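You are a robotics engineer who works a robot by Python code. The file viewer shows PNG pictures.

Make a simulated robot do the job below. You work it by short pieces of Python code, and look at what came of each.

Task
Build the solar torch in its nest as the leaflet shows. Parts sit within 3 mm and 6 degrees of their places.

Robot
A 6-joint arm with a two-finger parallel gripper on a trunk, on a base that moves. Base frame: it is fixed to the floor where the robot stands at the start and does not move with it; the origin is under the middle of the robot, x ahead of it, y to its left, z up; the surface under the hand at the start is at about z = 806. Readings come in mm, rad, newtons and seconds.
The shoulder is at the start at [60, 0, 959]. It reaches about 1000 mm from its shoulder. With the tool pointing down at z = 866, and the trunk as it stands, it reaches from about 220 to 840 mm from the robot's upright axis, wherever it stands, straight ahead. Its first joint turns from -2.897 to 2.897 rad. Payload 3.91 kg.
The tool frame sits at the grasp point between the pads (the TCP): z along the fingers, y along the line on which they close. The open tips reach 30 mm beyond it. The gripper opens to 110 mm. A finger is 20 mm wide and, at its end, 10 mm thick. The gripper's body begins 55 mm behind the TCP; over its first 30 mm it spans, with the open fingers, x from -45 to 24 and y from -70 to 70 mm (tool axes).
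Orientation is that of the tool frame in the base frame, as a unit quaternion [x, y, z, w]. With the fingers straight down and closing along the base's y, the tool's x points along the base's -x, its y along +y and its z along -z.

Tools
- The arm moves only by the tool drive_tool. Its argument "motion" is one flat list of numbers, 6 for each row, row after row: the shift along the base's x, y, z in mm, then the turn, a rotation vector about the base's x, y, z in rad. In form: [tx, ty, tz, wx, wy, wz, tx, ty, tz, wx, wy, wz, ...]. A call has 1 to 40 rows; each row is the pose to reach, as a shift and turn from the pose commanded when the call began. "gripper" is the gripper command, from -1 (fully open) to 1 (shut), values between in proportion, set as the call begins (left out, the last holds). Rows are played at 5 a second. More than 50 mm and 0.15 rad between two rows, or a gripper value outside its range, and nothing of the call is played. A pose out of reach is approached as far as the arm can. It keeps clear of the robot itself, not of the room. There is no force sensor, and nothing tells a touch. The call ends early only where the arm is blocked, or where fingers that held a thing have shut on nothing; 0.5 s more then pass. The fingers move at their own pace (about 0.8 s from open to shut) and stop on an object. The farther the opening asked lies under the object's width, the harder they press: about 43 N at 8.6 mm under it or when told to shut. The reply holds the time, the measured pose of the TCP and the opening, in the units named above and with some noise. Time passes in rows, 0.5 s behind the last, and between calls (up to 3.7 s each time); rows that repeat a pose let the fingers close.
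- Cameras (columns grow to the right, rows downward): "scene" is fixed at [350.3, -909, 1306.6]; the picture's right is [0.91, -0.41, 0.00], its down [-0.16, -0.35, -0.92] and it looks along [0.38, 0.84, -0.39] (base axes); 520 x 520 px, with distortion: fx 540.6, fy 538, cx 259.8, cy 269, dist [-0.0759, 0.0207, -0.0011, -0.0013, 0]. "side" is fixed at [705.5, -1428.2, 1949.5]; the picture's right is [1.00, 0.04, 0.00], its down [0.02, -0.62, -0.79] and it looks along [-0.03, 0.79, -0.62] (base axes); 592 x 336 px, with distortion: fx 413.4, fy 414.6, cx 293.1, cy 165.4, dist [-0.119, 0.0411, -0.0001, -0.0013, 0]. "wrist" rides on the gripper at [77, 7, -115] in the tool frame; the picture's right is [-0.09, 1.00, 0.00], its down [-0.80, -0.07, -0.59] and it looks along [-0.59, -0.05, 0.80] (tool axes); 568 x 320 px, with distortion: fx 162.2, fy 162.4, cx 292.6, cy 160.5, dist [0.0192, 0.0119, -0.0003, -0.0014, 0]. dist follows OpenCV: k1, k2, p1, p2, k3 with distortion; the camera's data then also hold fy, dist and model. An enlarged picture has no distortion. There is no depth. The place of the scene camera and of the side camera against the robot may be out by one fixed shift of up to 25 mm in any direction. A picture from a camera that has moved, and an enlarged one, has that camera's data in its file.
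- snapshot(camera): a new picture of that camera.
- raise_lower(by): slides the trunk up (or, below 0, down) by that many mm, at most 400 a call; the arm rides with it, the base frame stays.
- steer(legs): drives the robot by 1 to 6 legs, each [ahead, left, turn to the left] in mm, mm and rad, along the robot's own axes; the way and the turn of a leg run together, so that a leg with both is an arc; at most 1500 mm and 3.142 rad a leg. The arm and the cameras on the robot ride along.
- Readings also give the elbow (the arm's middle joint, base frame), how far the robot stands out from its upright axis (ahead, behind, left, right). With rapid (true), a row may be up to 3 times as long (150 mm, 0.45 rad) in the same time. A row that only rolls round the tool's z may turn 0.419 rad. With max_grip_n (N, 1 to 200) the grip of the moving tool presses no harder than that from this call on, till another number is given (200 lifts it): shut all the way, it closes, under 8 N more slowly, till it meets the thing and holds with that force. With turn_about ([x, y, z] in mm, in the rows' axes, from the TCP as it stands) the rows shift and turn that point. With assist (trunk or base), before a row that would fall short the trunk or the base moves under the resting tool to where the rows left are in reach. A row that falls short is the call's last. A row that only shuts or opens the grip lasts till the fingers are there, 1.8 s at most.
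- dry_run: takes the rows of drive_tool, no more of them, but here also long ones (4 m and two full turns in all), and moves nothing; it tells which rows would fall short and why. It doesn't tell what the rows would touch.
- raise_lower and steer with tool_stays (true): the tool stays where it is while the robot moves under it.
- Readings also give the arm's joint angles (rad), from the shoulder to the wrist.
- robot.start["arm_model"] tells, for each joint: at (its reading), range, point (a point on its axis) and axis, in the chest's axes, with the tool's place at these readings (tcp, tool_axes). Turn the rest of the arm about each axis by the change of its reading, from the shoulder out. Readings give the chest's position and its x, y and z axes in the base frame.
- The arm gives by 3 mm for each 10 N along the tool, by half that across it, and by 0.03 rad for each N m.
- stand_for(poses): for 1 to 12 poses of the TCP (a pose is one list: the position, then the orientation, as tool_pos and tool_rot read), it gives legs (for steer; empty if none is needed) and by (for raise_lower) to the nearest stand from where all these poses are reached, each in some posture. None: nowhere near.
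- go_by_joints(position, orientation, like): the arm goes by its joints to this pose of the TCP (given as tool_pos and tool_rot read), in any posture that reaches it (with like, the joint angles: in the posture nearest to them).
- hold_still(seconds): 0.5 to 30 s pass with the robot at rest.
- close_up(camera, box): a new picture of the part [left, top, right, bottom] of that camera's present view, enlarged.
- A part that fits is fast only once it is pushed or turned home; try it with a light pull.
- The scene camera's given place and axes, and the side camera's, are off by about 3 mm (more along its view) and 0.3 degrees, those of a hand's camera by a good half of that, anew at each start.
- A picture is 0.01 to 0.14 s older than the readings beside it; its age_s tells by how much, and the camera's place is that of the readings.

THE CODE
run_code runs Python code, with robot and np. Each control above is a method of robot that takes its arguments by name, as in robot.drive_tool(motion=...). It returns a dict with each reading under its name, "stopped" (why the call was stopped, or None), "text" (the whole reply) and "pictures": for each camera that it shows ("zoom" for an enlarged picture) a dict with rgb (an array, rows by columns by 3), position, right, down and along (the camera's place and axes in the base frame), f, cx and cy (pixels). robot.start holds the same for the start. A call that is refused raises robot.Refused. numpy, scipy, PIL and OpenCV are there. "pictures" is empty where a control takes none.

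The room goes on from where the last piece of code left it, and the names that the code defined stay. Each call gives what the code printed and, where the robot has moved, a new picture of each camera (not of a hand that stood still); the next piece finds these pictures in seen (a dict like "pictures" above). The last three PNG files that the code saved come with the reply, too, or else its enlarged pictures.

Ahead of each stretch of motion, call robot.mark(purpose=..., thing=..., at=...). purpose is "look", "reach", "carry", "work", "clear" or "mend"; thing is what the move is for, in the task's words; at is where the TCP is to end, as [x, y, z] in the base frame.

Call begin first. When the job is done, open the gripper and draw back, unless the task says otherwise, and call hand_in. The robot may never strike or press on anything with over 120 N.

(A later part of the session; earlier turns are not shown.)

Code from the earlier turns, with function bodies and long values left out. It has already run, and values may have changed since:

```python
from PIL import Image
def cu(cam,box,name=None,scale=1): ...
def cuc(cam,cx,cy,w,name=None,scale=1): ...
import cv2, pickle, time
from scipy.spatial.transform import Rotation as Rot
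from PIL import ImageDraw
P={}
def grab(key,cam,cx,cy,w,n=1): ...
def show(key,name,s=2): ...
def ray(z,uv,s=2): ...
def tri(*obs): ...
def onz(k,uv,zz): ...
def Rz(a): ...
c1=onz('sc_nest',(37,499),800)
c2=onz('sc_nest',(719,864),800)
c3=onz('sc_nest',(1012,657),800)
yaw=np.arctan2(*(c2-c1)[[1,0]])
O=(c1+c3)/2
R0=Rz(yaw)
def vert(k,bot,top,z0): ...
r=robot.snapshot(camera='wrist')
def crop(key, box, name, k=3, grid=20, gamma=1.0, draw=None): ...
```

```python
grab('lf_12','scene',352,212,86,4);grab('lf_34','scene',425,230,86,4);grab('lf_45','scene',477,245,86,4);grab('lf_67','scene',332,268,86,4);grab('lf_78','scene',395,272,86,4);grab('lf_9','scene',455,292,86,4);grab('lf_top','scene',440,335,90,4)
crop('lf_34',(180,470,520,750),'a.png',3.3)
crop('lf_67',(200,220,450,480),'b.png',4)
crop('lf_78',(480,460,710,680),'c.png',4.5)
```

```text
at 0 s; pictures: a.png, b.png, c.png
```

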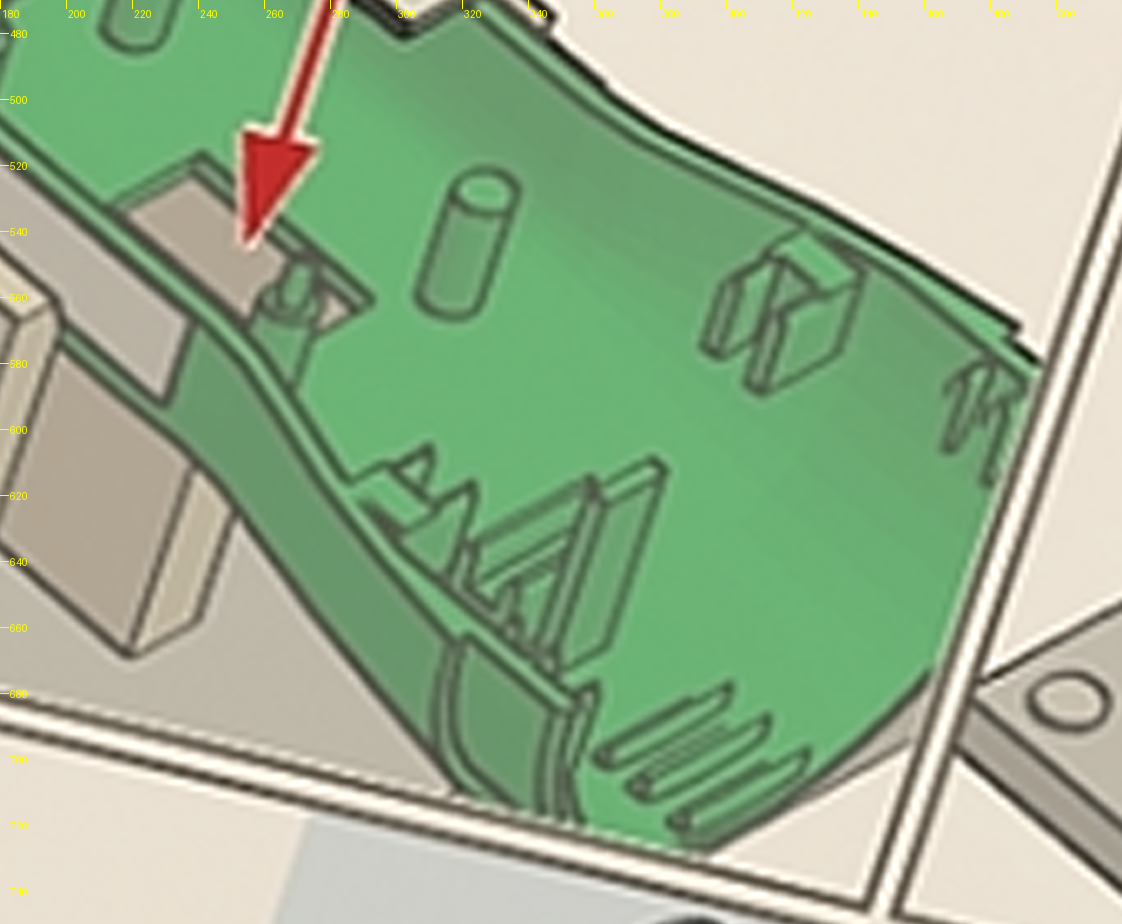

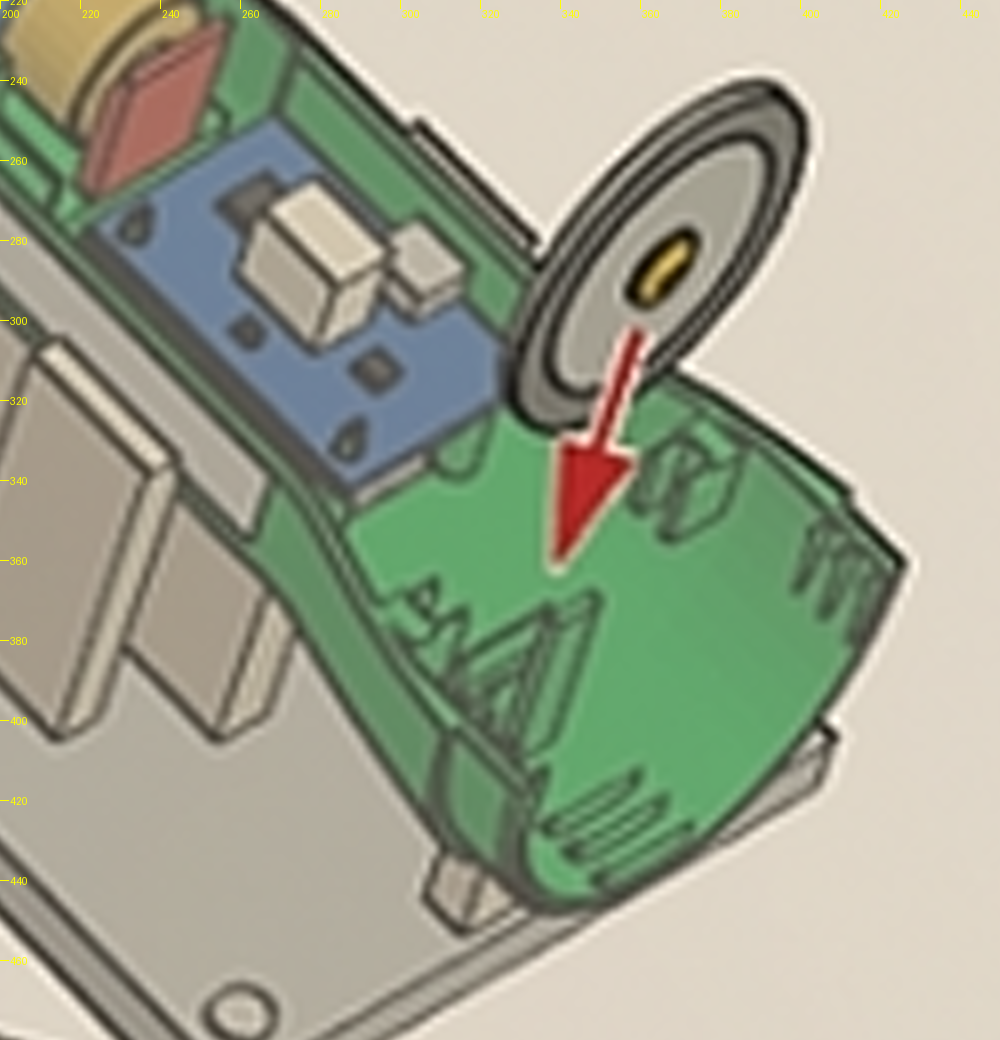

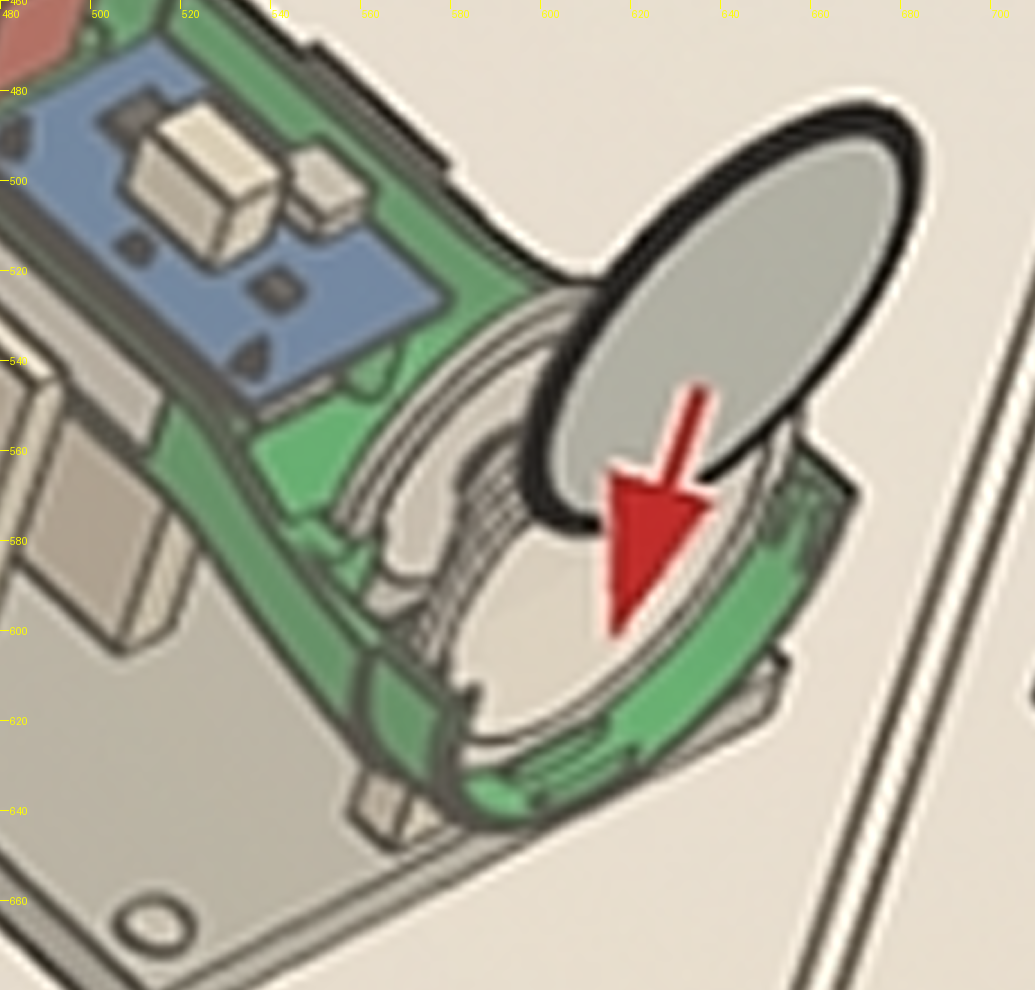

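```python
import itertools
from scipy.spatial import ConvexHull
from scipy.ndimage import map_coordinates, gaussian_filter
V={};PR={};OBJ={};EM={};PM=[];STOP={}
def par(n,v,s=5.0): V[n]=float(v);PR[n]=(float(v),s)
def pars(pre,s=5.0,**k):
    for a,b in k.items(): par(pre+'.'+a,b,s)
def v3(V,n): return np.array([V[n+'.x'],V[n+'.y'],V[n+'.z']])
def p3(n,v,s): pars(n,s,x=v[0],y=v[1],z=v[2])
p3('shift',[0,0,0],15)
for c,sp,sr in [('scene',3,0.3),('side',3,0.3),('wrist',1.7,0.17)]: p3(c+'.p',[0,0,0],sp);p3(c+'.r',[0,0,0],sr);par(c+'.f',0,0.05)
par('pix',0,0.3)
def rv(deg): return cv2.Rodrigues(np.radians(np.asarray(deg,float)))[0]
def camof(key,V):
    z=P[key];c=z['cam']
    if 'R' not in z:
        U,_,Vt=np.linalg.svd(np.array([z['right'],z['down'],z['along']]).T);z['R']=U@Vt
    R=z['R'];pos=z['position']+R@v3(V,c+'.p');R=R@rv(v3(V,c+'.r'))
    if c=='wrist':
        s=z.get('stop','s0');D=rv(v3(V,s+'.r'));t=STOP[s][0]
        pos=t+D@(pos-t)+v3(V,s+'.p');R=D@R
    else: pos=pos+v3(V,'shift')
    return R,pos,z['f']*(1+V[c+'.f']/100),z['cx']+V['pix'],z['cy']+V['pix']
def proj(cam,X):
    R,pos,f,cx,cy=cam;Y=(np.asarray(X)-pos)@R
    return np.stack([cx+f*Y[...,0]/Y[...,2],cy+f*Y[...,1]/Y[...,2]],-1)
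def newstop(s,pos,quat,sp=0.3,sr=0.08):
    STOP[s]=(np.array(pos,float),Rot.from_quat(quat).as_matrix());p3(s+'.p',[0,0,0],sp);p3(s+'.r',[0,0,0],sr)
newstop('s0',robot.start['tool_pos'],robot.start['tool_rot'])
def ray(k,uv,s=2):
    R,pos,f,cx,cy=camof(k,V);u=(uv[0]+0.5)/s-0.5; v=(uv[1]+0.5)/s-0.5
    d=R@np.array([(u-cx)/f,(v-cy)/f,1]);return pos,d/np.linalg.norm(d)
def prism(prof,a0,a1,ax):
    # profile in the two other axes (in order), extruded along ax
    prof=np.array(prof,float);A=np.insert(prof,ax,a0,1);B=np.insert(prof,ax,a1,1)
    return np.concatenate([np.stack([A,np.roll(A,-1,0)],1),np.stack([B,np.roll(B,-1,0)],1),np.stack([A,B],1)])
def box(u0,u1,v0,v1,w0,w1): return prism([(u0,v0),(u1,v0),(u1,v1),(u0,v1)],w0,w1,2)
def pose(V,n): return Rz(np.radians(V[n+'.yaw']))@rv([V[n+'.roll'],V[n+'.pitch'],0]),v3(V,n)
def ppose(n,pos,yaw,st=0.01,sp=30): p3(n,pos,sp);par(n+'.yaw',yaw,10);par(n+'.roll',0,st);par(n+'.pitch',0,st)
# a model gives (solids, loose edges); OBJ[name]=(model, pose function)
def edges(o,V,cpos):
    m,pf=OBJ[o];R,t=pf(V);sol,loose=m(V,R.T@(cpos-t))
    E=np.concatenate(sol+loose);return E@R.T+t,[s@R.T+t for s in sol]
def visible(X,cpos,sols,eps=0.05):
    vis=np.ones(len(X),bool);D=cpos-X
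    for s in sols:
        try: eq=ConvexHull(s.reshape(-1,3)).equations
        except Exception: continue
        a=X@eq[:,:3].T+eq[:,3]+eps;b=D@eq[:,:3].T
        with np.errstate(all='ignore'): t=-a/b
        lo=np.where(b<0,t,0).max(1).clip(0);hi=np.where(b>0,t,1).min(1)
        vis&=~(lo<hi)
    return vis
def samples(key,o,step=4,occ=(),margin=3):
    cam=camof(key,V);E,sols=edges(o,V,cam[1])
    for oo in occ: sols=sols+edges(oo,V,cam[1])[1]
    q=proj(cam,E);L=np.linalg.norm(q[:,1]-q[:,0],axis=1);I=[];T=[]
    front=(((E-cam[1])@cam[0])[...,2]>5).all(1)
    for i,l in enumerate(L):
        if not front[i] or l<0.3: continue
        ts=np.linspace(margin/l,1-margin/l,int((l-2*margin)/step)+2) if l>2*margin+step else [0.5]
        I+=[i]*len(ts);T+=list(ts)
    I=np.array(I,int);T=np.array(T);X=E[I,0]+(E[I,1]-E[I,0])*T[:,None];p=proj(cam,X)
    d=(q[I,1]-q[I,0])/L[I,None];H,W=P[key]['rgb'].shape[:2]
    ok=visible(X,cam[1],sols)&(p[:,0]>4)&(p[:,0]<W-5)&(p[:,1]>4)&(p[:,1]<H-5)
    return I[ok],T[ok],p[ok],d[ok]
def measure(key,o,r=3,occ=(),thr=5,w=1.0,excl=()):
    I,T,p,d=samples(key,o,occ=occ)
    if len(I)==0: EM.pop((key,o),None);return 0
    n=np.stack([-d[:,1],d[:,0]],1);z=P[key]
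    if 'sm' not in z: z['sm']=gaussian_filter(z['rgb'].astype(float),(0.6,0.6,0))
    s=np.arange(-r-1,r+1.01,0.25);prof=np.zeros((len(I),len(s),3))
    for a in (-1,0,1):
        Q=p[:,None]+n[:,None]*s[None,:,None]+a*d[:,None]
        for c in range(3): prof[...,c]+=map_coordinates(z['sm'][...,c],[Q[...,1],Q[...,0]],order=1,mode='nearest')/3
    g=np.linalg.norm(prof[:,4:]-prof[:,:-4],axis=2);ss=s[2:-2];g=gaussian_filter(g,(0,1.0))
    pk=np.zeros_like(g,bool);pk[:,1:-1]=(g[:,1:-1]>=g[:,2:])&(g[:,1:-1]>g[:,:-2])&(g[:,1:-1]>thr)
    sc=np.where(pk,np.sqrt(g)*np.exp(-0.5*(ss/(0.8*r))**2),0);j=sc.argmax(1);ar=np.arange(len(I));ok=sc[ar,j]>0;j=j.clip(1,len(ss)-2)
    ok&=g[ar,j]>0.3*g.max(1)
    den=g[ar,j-1]-2*g[ar,j]+g[ar,j+1];off=ss[j]+0.25*0.5*(g[ar,j-1]-g[ar,j+1])/np.where(den<0,den,-1)
    for b in excl: ok&=~((p[:,0]*2>b[0])&(p[:,0]*2<b[2])&(p[:,1]*2>b[1])&(p[:,1]*2<b[3]))
    if ok.sum()==0: EM.pop((key,o),None);return 0
    cnt=np.bincount(I[ok])[I[ok]]
    EM[(key,o)]=(I[ok],T[ok],(p+n*off[:,None])[ok],n[ok],w/np.sqrt(0.3**2+cnt*0.15**2));return int(ok.sum())
class Spy(dict):
    def __getitem__(s,k): s.used.add(k);return dict.__getitem__(s,k)
def eres(k,V):
    I,T,p,n,w=EM[k];cam=camof(k[0],V);E,_=edges(k[1],V,cam[1]);X=E[I,0]+(E[I,1]-E[I,0])*T[:,None]
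    return ((proj(cam,X)-p)*n).sum(1),w
def pres(m,V):
    key,fn,uv,s=m;X=v3(V,fn) if isinstance(fn,str) else fn(V)
    return proj(camof(key,V),X)-((np.array(uv)+0.5)/2-0.5),np.ones(2)/s
CON=[];SD={}
def solve(free=None,it=4,c=0.6,verbose=False):
    blocks=[((lambda V,k=k:eres(k,V)),c) for k in EM]+[((lambda V,m=m:pres(m,V)),1e3) for m in PM]+[(f,1e3) for f in CON]
    B=[]
    for f,cc in blocks:
        sp=Spy(V);sp.used=set();f(sp);u=[n for n in sp.used if free is None or any(n.startswith(x) for x in free)]
        if u:B.append((f,cc,u))
    names=sorted({n for b in B for n in b[2]});ix={n:i for i,n in enumerate(names)}
    for _ in range(it):
        H=np.diag([1/PR[n][1]**2 for n in names]);g=np.array([(V[n]-PR[n][0])/PR[n][1]**2 for n in names])
        for f,cc,u in B:
            r,w=f(V);J=np.zeros((len(r),len(u)))
            for j,n in enumerate(u): v=V[n];V[n]=v+1e-3;J[:,j]=(f(V)[0]-r)/1e-3;V[n]=v
            ww=w**2/(1+(r/cc)**2);ii=[ix[n] for n in u];H[np.ix_(ii,ii)]+=J.T@(J*ww[:,None]);g[ii]+=J.T@(ww*r)
        dx=-np.linalg.solve(H,g)
        for n,d in zip(names,dx):V[n]+=d
    SD.update(zip(names,np.sqrt(np.diag(np.linalg.inv(H)))))
def rep(*pre):
    for p in pre: print(p,' '.join(f"{n[len(p):]}={V[n]:.2f}({SD.get(n,-1):.2f})" for n in V if n.startswith(p)))
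def stats(keys=None):
    for k in (keys or EM):
        if k in EM: r,w=eres(k,V);print(k,len(r),'med %.2f'%np.median(abs(r)),end='; ')
    print()
def over(key,objs,name,box=None,k=1,occ=(),gamma=1.0,meas=False):
    dr=[]
    for o in objs:
        I,T,p,d=samples(key,o,step=2,occ=occ,margin=0.5)
        dr+=[([a-0.35*b,a+0.35*b],(255,0,255)) for a,b in zip(p,d)]
        if meas and (key,o) in EM: dr+=[([a],(0,255,255)) for a in EM[(key,o)][2]]
    H,W=P[key]['rgb'].shape[:2]
    return crop(key,box or (0,0,2*W,2*H),name,k,grid=100 if k<2 else 20,draw=dr,gamma=gamma)
def m_nest(V,c):
    g=lambda n:V['N.'+n];S=[box(g('p0'),g('p1'),-g('pv'),g('pv'),-g('pt'),0)]
    S.append(prism([(-g('et'),0),(0,0),(0,g('eh')-g('ec')),(-g('ecu'),g('eh')),(-g('et'),g('eh'))],-g('ev'),g('ev'),1))
    for s in (-1,1):
        S.append(box(g('r0'),g('r1'),s*g('rv0'),s*g('rv1'),0,g('rh')))
        for a in ('a','b'): S.append(prism([(s*g('v0'),0),(s*g('v1'),0),(s*g('v1'),g('ph')),(s*(g('v0')+g('pcv')),g('ph')),(s*g('v0'),g('ph')-g('pc'))],g(a+'0'),g(a+'1'),0))
    S.append(box(g('h0'),g('h1'),-g('hv'),g('hv'),0,g('hh')));return S,[]
pars('N',2,p0=-22,p1=160,pv=42,pt=5,et=10,eh=45.7,ec=4,ecu=2.5,ev=14,r0=4,r1=122,rv0=6.7,rv1=12.7,rh=23.5,v0=22,v1=27.7,ph=35.4,pcv=2,pc=4,a0=15,a1=35.4,b0=91,b1=111.6,h0=151.5,h1=157,hv=8,hh=12)
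ppose('nest',O+R0@[-68.7,0.6,0]+[-13,9,11],-65.2)
OBJ['nest']=(m_nest,lambda V:pose(V,'nest'))
def loc(o,fn):
    def f(V): R,t=OBJ[o][1](V);return R@np.array(fn(V),float)+t
    return f
NP=lambda a,s,b,c=None: loc('nest',lambda V:[V['N.'+a],s*V['N.'+b],V['N.'+c] if c else 0])
PM[:]=[('sc_nest',NP('p0',-1,'pv'),(37,499),1),('sc_nest',NP('p1',-1,'pv'),(719,864),1),('sc_nest',NP('p1',1,'pv'),(1012,657),1),
('sd_nest',NP('p0',-1,'pv'),(372,218),1),('sd_nest',NP('p1',-1,'pv'),(562,558),1),('sd_nest',NP('p1',1,'pv'),(797,488),1),
('w0_nest',NP('p0',-1,'pv'),(621,48),1),('w0_nest',NP('p0',1,'pv'),(933,291),1),('w0_nest',NP('p1',-1,'pv'),(201,344),1),('w0_nest',NP('p1',1,'pv'),(516,541),1),
('sc_nest',NP('a0',-1,'v1','ph'),(212,380),1),('sc_nest',NP('b1',1,'v1','ph'),(773,436),1),('sc_nest',NP('r1',1,'rv1','rh'),(761,544),1)]
solve()
for r_ in (4,3,2,1.5):
    for k in ('sc_nestA','sc_nestB','sd_nest','w0_nest'): measure(k,'nest',r_)
    solve(c=r_/3,it=3)
PM[:]=[];solve()
stats();rep('N.','nest.','shift','scene','side','wrist','pix')
over('sc_nestA',['nest'],'a.png');over('sd_nest',['nest'],'b.png');over('w0_nest',['nest'],'c.png')
```

```text
('sc_nestA', 'nest') 1297 med 0.13; ('sc_nestB', 'nest') 1219 med 0.17; ('sd_nest', 'nest') 679 med 0.12; ('w0_nest', 'nest') 1010 med 0.14; 
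N. p0=-23.07(0.11) p1=157.30(0.56) pv=41.94(0.15) pt=5.60(0.05) et=10.15(0.08) eh=45.38(0.16) ec=4.09(0.07) ecu=1.95(0.08) ev=14.14(0.05) r0=4.61(0.07) r1=120.17(0.43) rv0=6.11(0.03) rv1=13.02(0.05) rh=23.42(0.09) v0=21.54(0.08) v1=27.64(0.10) ph=35.32(0.13) pcv=1.96(0.03) pc=4.10(0.04) a0=14.52(0.07) a1=34.74(0.13) b0=90.03(0.32) b1=110.23(0.39) h0=149.51(0.53) h1=155.43(0.55) hv=7.98(0.04) hh=12.25(0.06)
nest. x=586.42(2.16) y=-134.39(2.31) z=801.70(2.25) yaw=-65.02(0.13) roll=-0.00(0.01) pitch=0.00(0.01)
shift .x=-3.33(4.23) .y=0.37(5.70) .z=0.60(3.18)
scene .p.x=-1.47(2.38) .p.y=1.11(2.40) .p.z=3.41(2.40) .r.x=-0.11(0.03) .r.y=0.02(0.12) .r.z=-0.02(0.06) .f=0.00(0.05)
side .p.x=-0.04(2.38) .p.y=0.04(2.31) .p.z=-3.87(2.63) .r.x=-0.01(0.06) .r.y=-0.11(0.11) .r.z=-0.02(0.10) .f=-0.02(0.05)
wrist .p.x=0.04(1.69) .p.y=0.03(1.69) .p.z=-0.01(1.69) .r.x=-0.00(0.08) .r.y=0.00(0.10) .r.z=-0.05(0.11) .f=0.00(0.05)
pix =-0.06(0.29)
at 0 s; pictures: a.png, b.png, c.png
```

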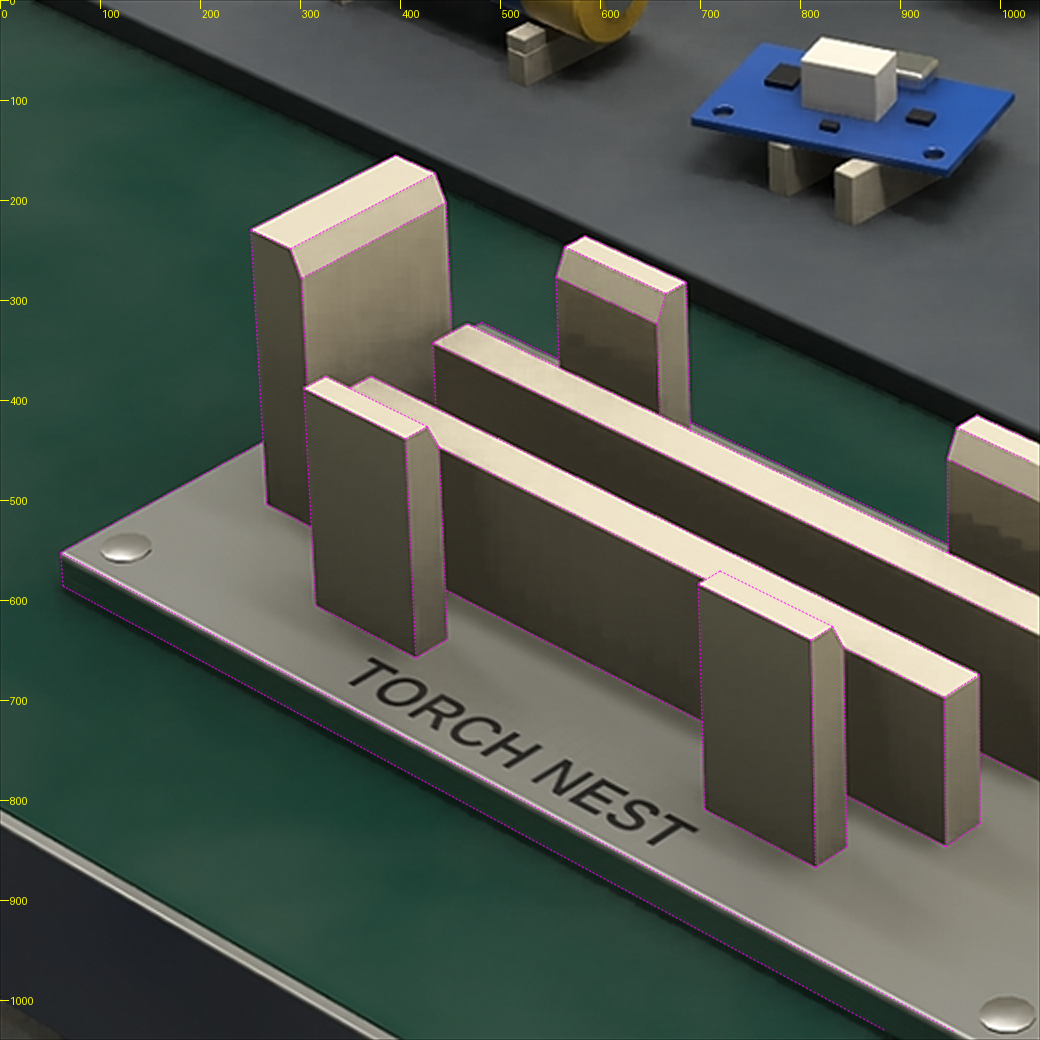

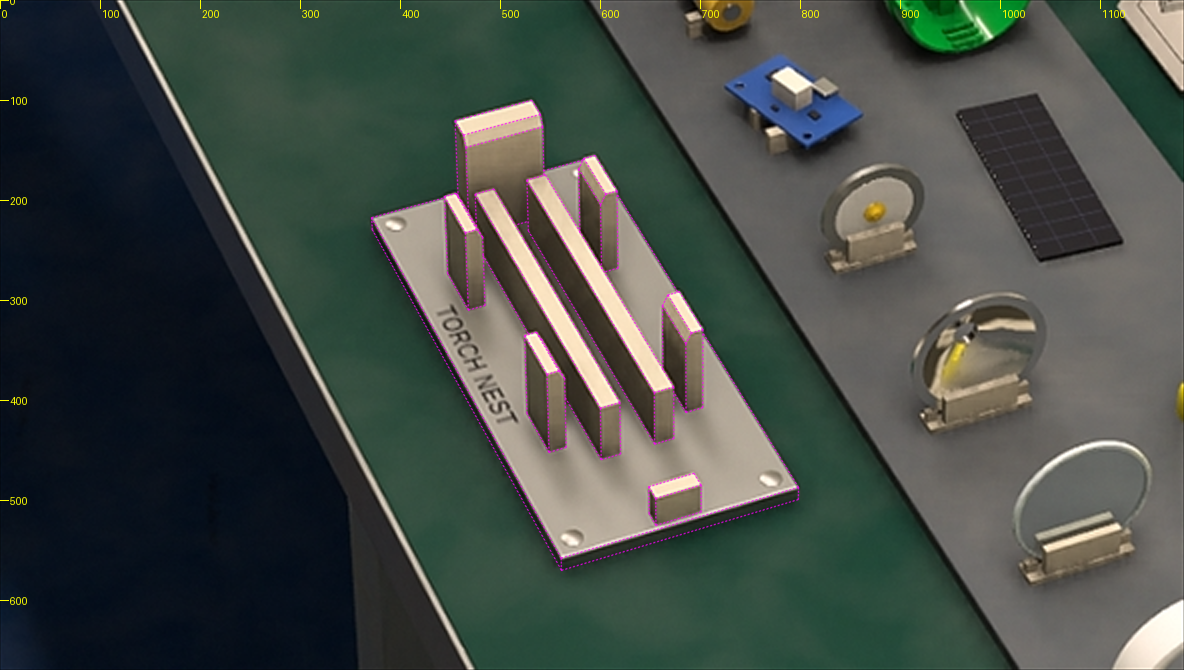

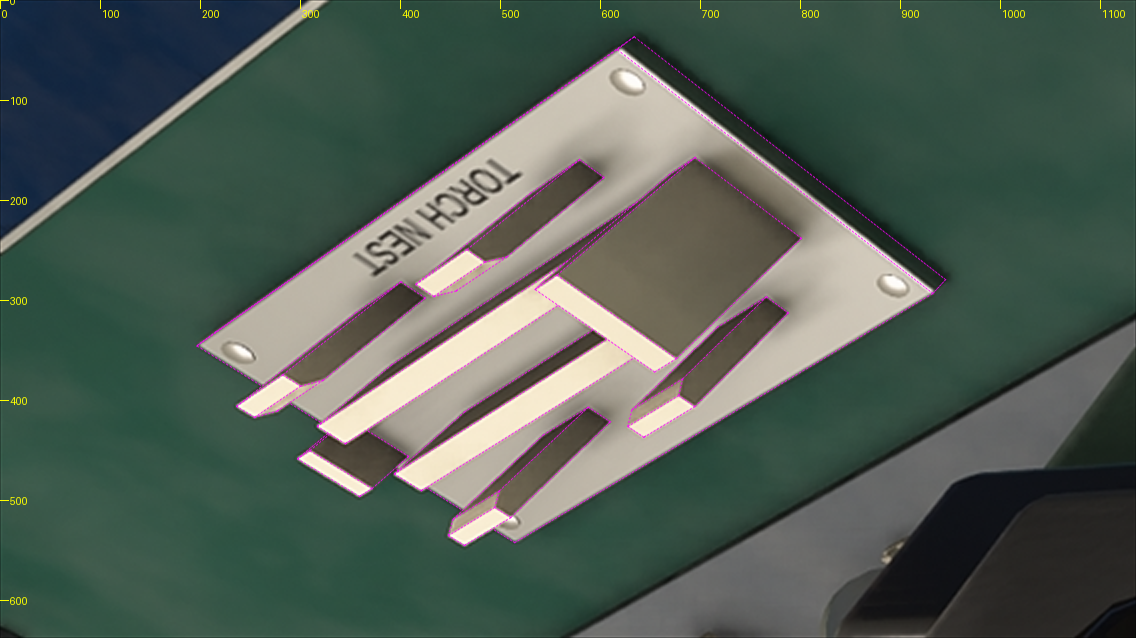

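```python
Rn,tn=pose(V,'nest')
def T2(n,a,b):
    X,e=tri(a,b);print(f'{n:16s}',X,Rn.T@(X-tn),round(e[0],2));return X
S='sc_shell';D='sd_shell'
for n,a,b in [('fpost1',(544,429),(658,225)),('fpost2',(699,489),(699,280)),('pin1',(464,440),(610,228)),('pin2',(621,499),(650,282)),('red n',(437,380),(606,195)),('red f',(497,355),(643,185)),('hole',(665,550),(682,301)),('rim far',(978,516),(798,336)),('rim near',(766,623),(664,371)),('tailplate n',(144,269),(529,90)),('tailplate f',(204,244),(566,82)),('gp0',(366,447),(567,219)),('gp1',(574,528),(622,292)),('postA',(103,392),(490,148)),('postB',(498,551),(593,289)),('postBbot',(501,681),(595,341)),('cell+',(377,741),(490,374)),('hole1',(482,860),(498,447)),('hole2',(694,903),(566,497)),('pcb',(450,868),(484,447)),('pcb',(709,920),(568,506)),('pcb',(776,842),(622,474)),('pcb',(521,792),(538,416)),('blk',(560,807),(531,436)),('blk',(636,822),(554,453)),('blk',(656,799),(570,443)),('led',(986,962),(634,572))]: T2(n,(S,a),(D,b))
for n,a,b in [('sl top',(104,320),(356,190)),('sl top',(150,338),(367,207)),('sl top',(181,324),(385,203)),('sl top',(135,308),(374,186)),('sl pl',(168,397),(369,238)),('sl pl',(222,374),(402,230))]: T2(n,('sc_cell',a),(D,b))
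T2('tray',('sc_trayL',(156,601)),(D,(245,198)));T2('tray',('sc_trayR',(463,885)),('sd_top',(543,667)));T2('tray',('sc_trayR',(937,315)),('sd_top',(986,519)))
for n,a,b in [('fr',(247,212),(552,127)),('fr',(375,116),(649,96)),('fr',(920,322),(779,272)),('c1',(394,205),(618,140)),('c2',(769,349),(707,260)),('lensbase',(117,634),(365,286)),('lensbase',(263,515),(468,254)),('ringbase',(731,915),(488,488)),('ringbase',(886,765),(610,447))]: T2(n,('sc_lens',a),('sd_top',b))
T2('ytip',('sc_ring',(790,722)),('sd_top',(742,471)));T2('ytip',('sc_ring',(949,554)),('sd_top',(884,422)))
for n,a,b in [('ledbase',(170,586),(833,267)),('ledbase',(300,507),(917,242)),('rbase',(617,800),(929,426)),('rbase',(771,692),(1032,396)),('panel',(175,280),(957,111)),('panel',(306,216),(1037,94)),('panel',(691,395),(1123,239)),('panel',(560,463),(1040,258))]: T2(n,('sc_led',a),('sd_nest',b))
T2('leaflet corner',('sc_led',(327,65)),(D,(879,368)))
grab('sc_lfTL','scene',335,185,86);grab('sd_lfTL','side',362,120,98)
show('sc_lfTL','a.png');show('sd_lfTL','b.png')
print(Rn.T@(onz('sc_nest',(0,688),796)-tn),Rn.T@(onz('sc_nest',(608,1038),796)-tn),Rn.T@(-tn))
```

```text
fpost1           [721.74  45.38 827.71] [-105.81  198.57   26.01] 0.04
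fpost2           [737.04  13.04 827.29] [-70.05 198.79  25.6 ] 0.03
pin1             [703.77  36.76 832.6 ] [-105.59  178.65   30.9 ] 0.26
pin2             [718.95   3.9  832.99] [-69.39 178.53  31.3 ] 0.0
red n            [702.18  45.58 840.81] [-114.26  180.94   39.12] 0.12
red f            [715.98  52.94 840.08] [-115.1   196.55   38.38] 0.35
hole             [731.09  14.1  816.47] [-73.52 193.85  14.78] 0.01
rim far          [772.61 -22.72 830.71] [-22.61 215.94  29.01] 0.09
rim near         [724.29 -44.47 830.68] [-23.29 162.95  28.99] 0.19
tailplate n      [671.79 111.26 840.83] [-186.63  181.12   39.13] 0.01
tailplate f      [685.65 118.19 840.26] [-187.06  196.61   38.57] 0.27
gp0              [687.77  41.92 832.28] [-117.03  166.33   30.59] 0.15
gp1              [708.76  -0.31 831.44] [-69.88 167.52  29.74] 0.08
postA            [657.42  92.41 827.13] [-175.61  160.13   25.43] 0.3
postB            [698.22   8.05 825.75] [-81.91 161.49  24.06] 0.11
postBbot         [699.25  10.27 799.86] [-83.48 163.36  -1.83] 0.16
cell+            [661.6  -31.51 816.74] [-61.51 111.6   15.05] 0.11
hole1            [665.65 -66.8  811.84] [-27.81 100.36  10.15] 0.06
hole2            [690.47 -93.23 811.8 ] [  6.62 111.71  10.1 ] 0.14
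pcb              [660.59 -66.08 811.15] [-30.6   96.09   9.46] 0.13
pcb              [691.32 -96.87 810.6 ] [ 10.29 110.94   8.9 ] 0.0
pcb              [710.15 -79.82 811.52] [  2.78 135.21   9.82] 0.04
pcb              [679.46 -48.87 811.95] [-38.24 120.46  10.26] 0.15
blk              [677.46 -70.52 820.41] [-19.45 109.51  18.72] 0.06
blk              [685.95 -80.67 821.05] [ -6.67 112.91  19.36] 0.15
blk              [691.53 -75.34 821.3 ] [ -9.15 120.22  19.6 ] 0.22
led              [ 714.86 -146.07  823.39] [ 64.82 111.5   21.7 ] 0.22
sl top           [607.35  73.7  819.53] [-179.79  106.85   17.83] 0.09
sl top           [612.12  62.36 820.18] [-167.5   106.39   18.48] 0.1
sl top           [618.68  65.62 819.94] [-167.68  113.71   18.25] 0.23
sl top           [613.97  77.5  818.79] [-180.44  114.46   17.09] 0.11
sl pl            [612.91  54.86 811.8 ] [-160.37  103.93   10.1 ] 0.63
sl pl            [624.92  62.82 809.99] [-162.51  118.18    8.29] 0.74
tray             [563.35  91.59 801.17] [-214.59   74.52   -0.53] 0.26
tray             [ 817.57 -455.29  801.5 ] [388.5   74.03  -0.19] 0.32
tray             [ 957.52 -390.07  800.95] [388.47 228.43  -0.74] 0.05
fr               [ 828.66 -238.08  819.14] [196.28 175.8   17.45] 0.43
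fr               [ 861.89 -222.16  819.11] [195.89 212.65  17.42] 0.15
fr               [ 898.78 -303.1   819.29] [284.83 211.91  17.59] 0.32
c1               [ 850.47 -243.4   818.35] [210.32 193.33  16.65] 0.11
c2               [ 876.17 -298.03  818.21] [270.68 193.56  16.52] 0.07
lensbase         [ 766.36 -301.26  804.45] [227.25  92.65   2.76] 0.69
lensbase         [ 800.29 -285.49  804.53] [227.27 130.07   2.84] 0.71
ringbase         [ 803.21 -386.8   804.84] [320.35  89.94   3.15] 0.02
ringbase         [ 842.18 -368.2   804.22] [319.94 133.11   2.52] 0.47
ytip             [ 883.46 -372.48  800.35] [341.25 168.72  -1.35] 0.03
ytip             [ 929.86 -350.86  800.94] [341.25 219.92  -0.76] 0.23
ledbase          [ 700.74 -155.92  805.45] [67.79 94.54  3.75] 0.51
ledbase          [ 729.73 -140.4   803.81] [ 65.96 127.37   2.12] 0.76
rbase            [ 733.89 -232.94  804.82] [151.61  92.07   3.13] 0.59
rbase            [ 768.33 -216.43  804.13] [151.18 130.26   2.43] 0.58
panel            [743.58 -67.32 803.05] [  5.56 170.79   1.36] 0.05
panel            [772.33 -57.23 803.56] [  8.56 201.11   1.86] 0.13
panel            [ 801.09 -135.06  803.42] [ 91.26 194.32   1.73] 0.33
panel            [ 772.05 -145.93  803.63] [ 88.85 163.4    1.93] 0.1
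leaflet corner   [804.08  -1.24 799.46] [-28.79 253.53  -2.24] 0.11
[ 14.24 -84.08  -5.7 ] [169.11 -83.89  -5.7 ] [-369.45 -474.82 -801.7 ]
at 0 s; pictures: a.png, b.png
```

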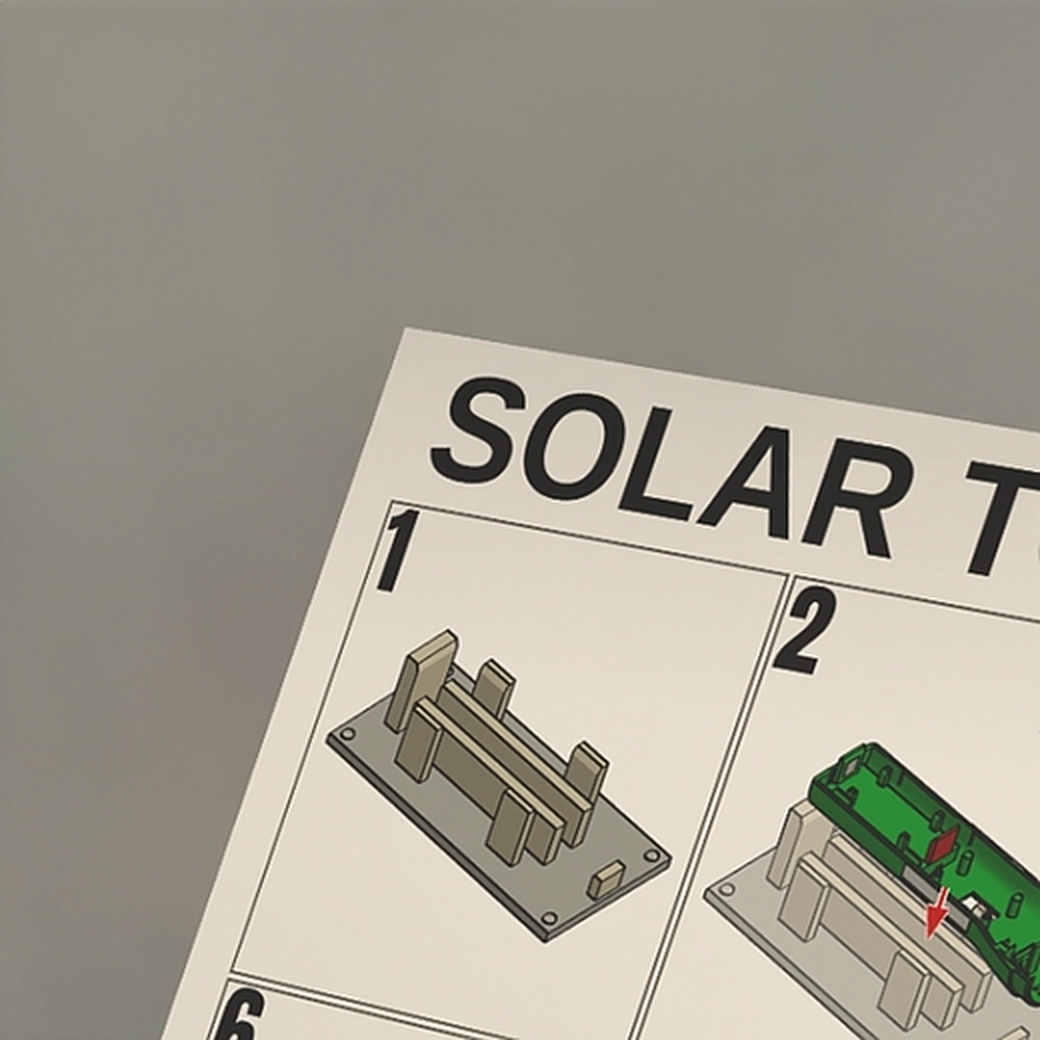

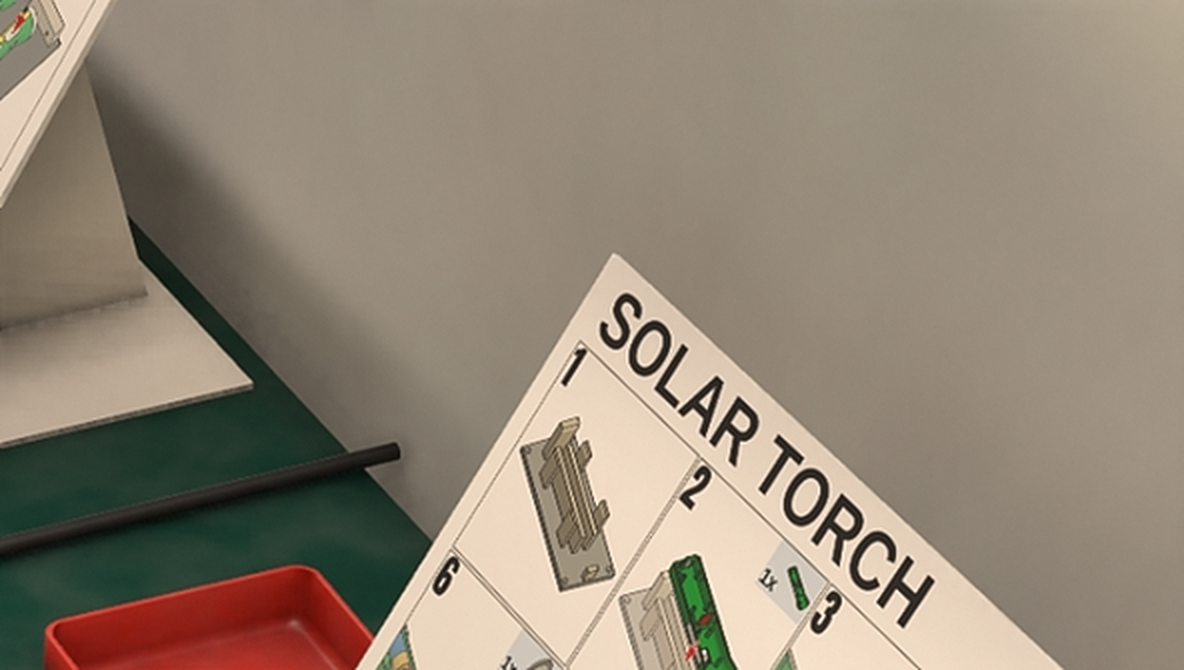

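```python
T2('leaflet top',('sc_lfTL',(405,327)),('sd_lfTL',(612,255)))
RT=Rz(np.radians(-65));OT=np.array([586.4,-134.4,801.7])
W=lambda *a:RT@np.array(a if len(a)==3 else a[0],float)+OT
TT=lambda X:(np.asarray(X)-OT)@RT
RD=np.diag([-1.,1,-1])
def Rtool(yawT): return Rz(np.radians(-65+yawT))@RD   # yawT 0: fingers close across the torch, camera at the tail side
def q(R): return Rot.from_matrix(R).as_quat().tolist()
ps=[list(W(*p))+q(Rtool(y)) for p,y in [((-128,189,50),0),((-174,110,40),0),((255,194,32),0),((255,194,130),0),((310,111,55),0),((60,0,55),0),((190,0,60),0),((222,111,70),90),((140,0,80),90)]]
print(robot.stand_for(poses=[[float(x) for x in p] for p in ps])['text'])
```

```text
leaflet top      [ 939.26   60.01 1062.68] [-27.22 401.93 260.99] 0.09
legs: [[225.0, -150.0, 0.0]]
by: 0.0
at 0 s; pictures: scene, wrist, side
```

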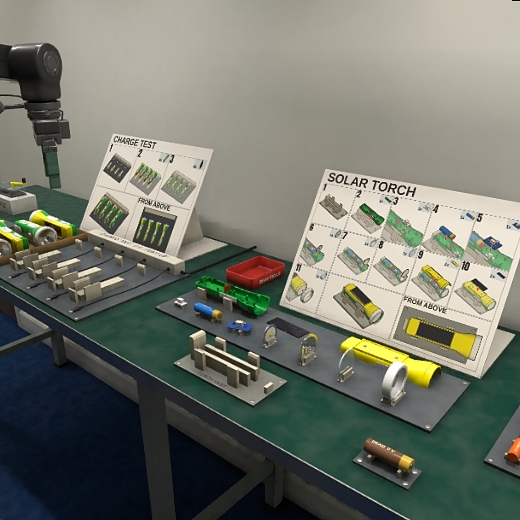

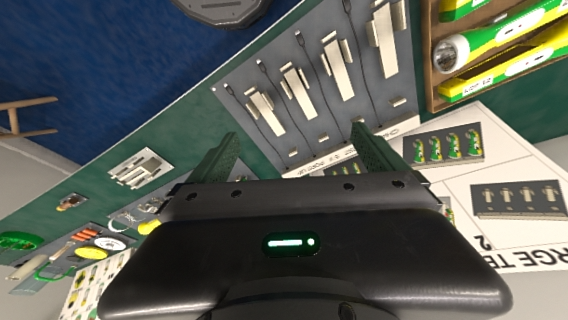

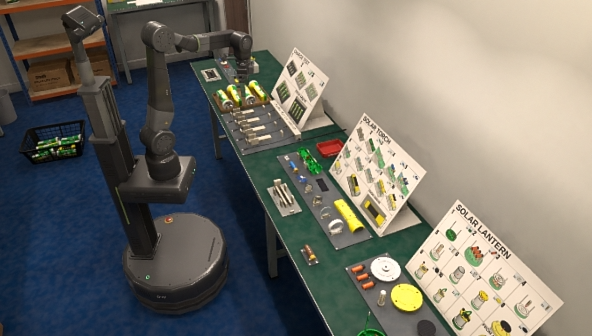

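```python
LOG=[]
def mark(p,thing,at): robot.mark(purpose=p,thing=thing,at=[round(float(x),1) for x in at])
def note(r):
    global last
    last=r;LOG.append({k:v for k,v in r.items() if k!='pictures'})
mark('reach','lower shell',[567,-55,1073])
r=robot.steer(legs=[[156,-335,0]]);note(r);print(r['text'])
print({k:v for k,v in r.items() if k not in('pictures','text')})
```

```text
clock: 2.2
tool_pos: [572.5, -55.0, 1073.5]
tool_rot: [0.003, 1.0, 0.0, -0.001]
opening: 109.8
joint angles: [-0.819, 0.337, 0.0, 1.384, 0.0, 1.422, 0.819]
elbow: [284.8, -262.5, 1381.7]
trunk travel left (down, up): [-374.0, 166.0]
robot x, y, heading: [161.8, -330.2, -0.008]
stands out: [463.0, 280.0, 372.0, 280.0]
chest position: [160.9, -331.6, 959.0]
chest axes: [[1.0, -0.0045, -0.0013], [0.0045, 1.0, 0.0008], [0.0013, -0.0008, 1.0]]
{'stopped': None, 'clock': 2.2, 'tool_pos': [572.5, -55.0, 1073.5], 'tool_rot': [0.003, 1.0, 0.0, -0.001], 'opening': 109.8, 'joint angles': [-0.819, 0.337, 0.0, 1.384, 0.0, 1.422, 0.819], 'elbow': [284.8, -262.5, 1381.7], 'trunk travel left (down, up)': [-374.0, 166.0], 'robot x, y, heading': [161.8, -330.2, -0.008], 'stands out': [463.0, 280.0, 372.0, 280.0], 'chest position': [160.9, -331.6, 959.0], 'chest axes': [[1.0, -0.0045, -0.0013], [0.0045, 1.0, 0.0008], [0.0013, -0.0008, 1.0]]}
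at 2 s; pictures: scene, wrist, side
```

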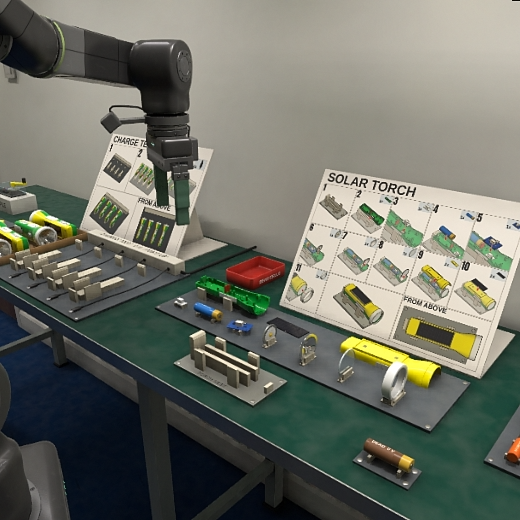

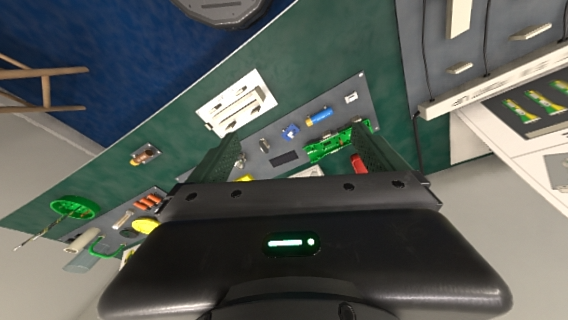

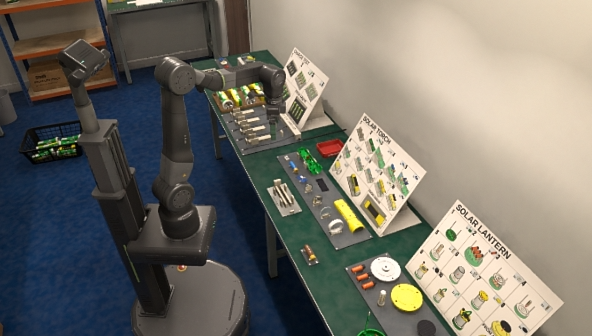

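```python
np.set_printoptions(precision=4)
for i in range(3):
    z=robot.snapshot(camera='wrist')['pictures']['wrist'];print(z['position'],z['right'],z['along'],z['age_s'])
z=seen['wrist'];print(z['position'],z['right'],z['along'])
np.set_printoptions(precision=2)
newstop('s1',last['tool_pos'],last['tool_rot']);cur='s1'
FULL={c:robot.start['pictures'][c] for c in ('scene','side','wrist')}
def look(key,cam,X,zoom=6,n=3):
    z=robot.snapshot(camera=cam)['pictures'][cam];R=np.array([z['right'],z['down'],z['along']]);Y=R@(np.asarray(X)-z['position'])
    K=np.array([[z['f'],0,z['cx']],[0,z['fy'],z['cy']],[0,0,1]]);u,v=cv2.projectPoints(Y[None],np.zeros(3),np.zeros(3),K,z['dist'])[0].ravel()
    Hh,Ww=z['rgb'].shape[:2];w=Ww/zoom;h=Hh/zoom
    g=grab(key,cam,np.clip(u,w/2,Ww-w/2),np.clip(v,h/2,Hh-h/2),w,n);g['stop']=cur;return g
look('w1_nest','wrist',W(67,0,10),3.8);look('w1_cell','wrist',W(-95,111,10),5.5);look('w1_shell','wrist',W(-100,189,25),6);look('w1_led','wrist',W(60,140,10),6)
look('sc_hand1','scene',np.array(last['tool_pos'])+[0,0,30]);look('sd_hand1','side',np.array(last['tool_pos'])+[0,0,30])
P['sc_hand0']['stop']='s0';P['sd_hand0']['stop']='s0'
show('w1_cell','a.png');show('w1_shell','b.png');show('w1_led','c.png')
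```

```text
[ 495.2  -46.7 1188.2] [0.0933 0.9956 0.0009] [ 0.5893 -0.0545 -0.8061] 0.027
[ 495.2  -46.7 1188.2] [0.0933 0.9956 0.0009] [ 0.5893 -0.0545 -0.8061] 0.027
[ 495.2  -46.7 1188.2] [0.0933 0.9956 0.0009] [ 0.5893 -0.0545 -0.8061] 0.027
[ 495.2  -46.7 1188.2] [0.0933 0.9956 0.0009] [ 0.5893 -0.0545 -0.8061]
at 2 s; pictures: a.png, b.png, c.png
```

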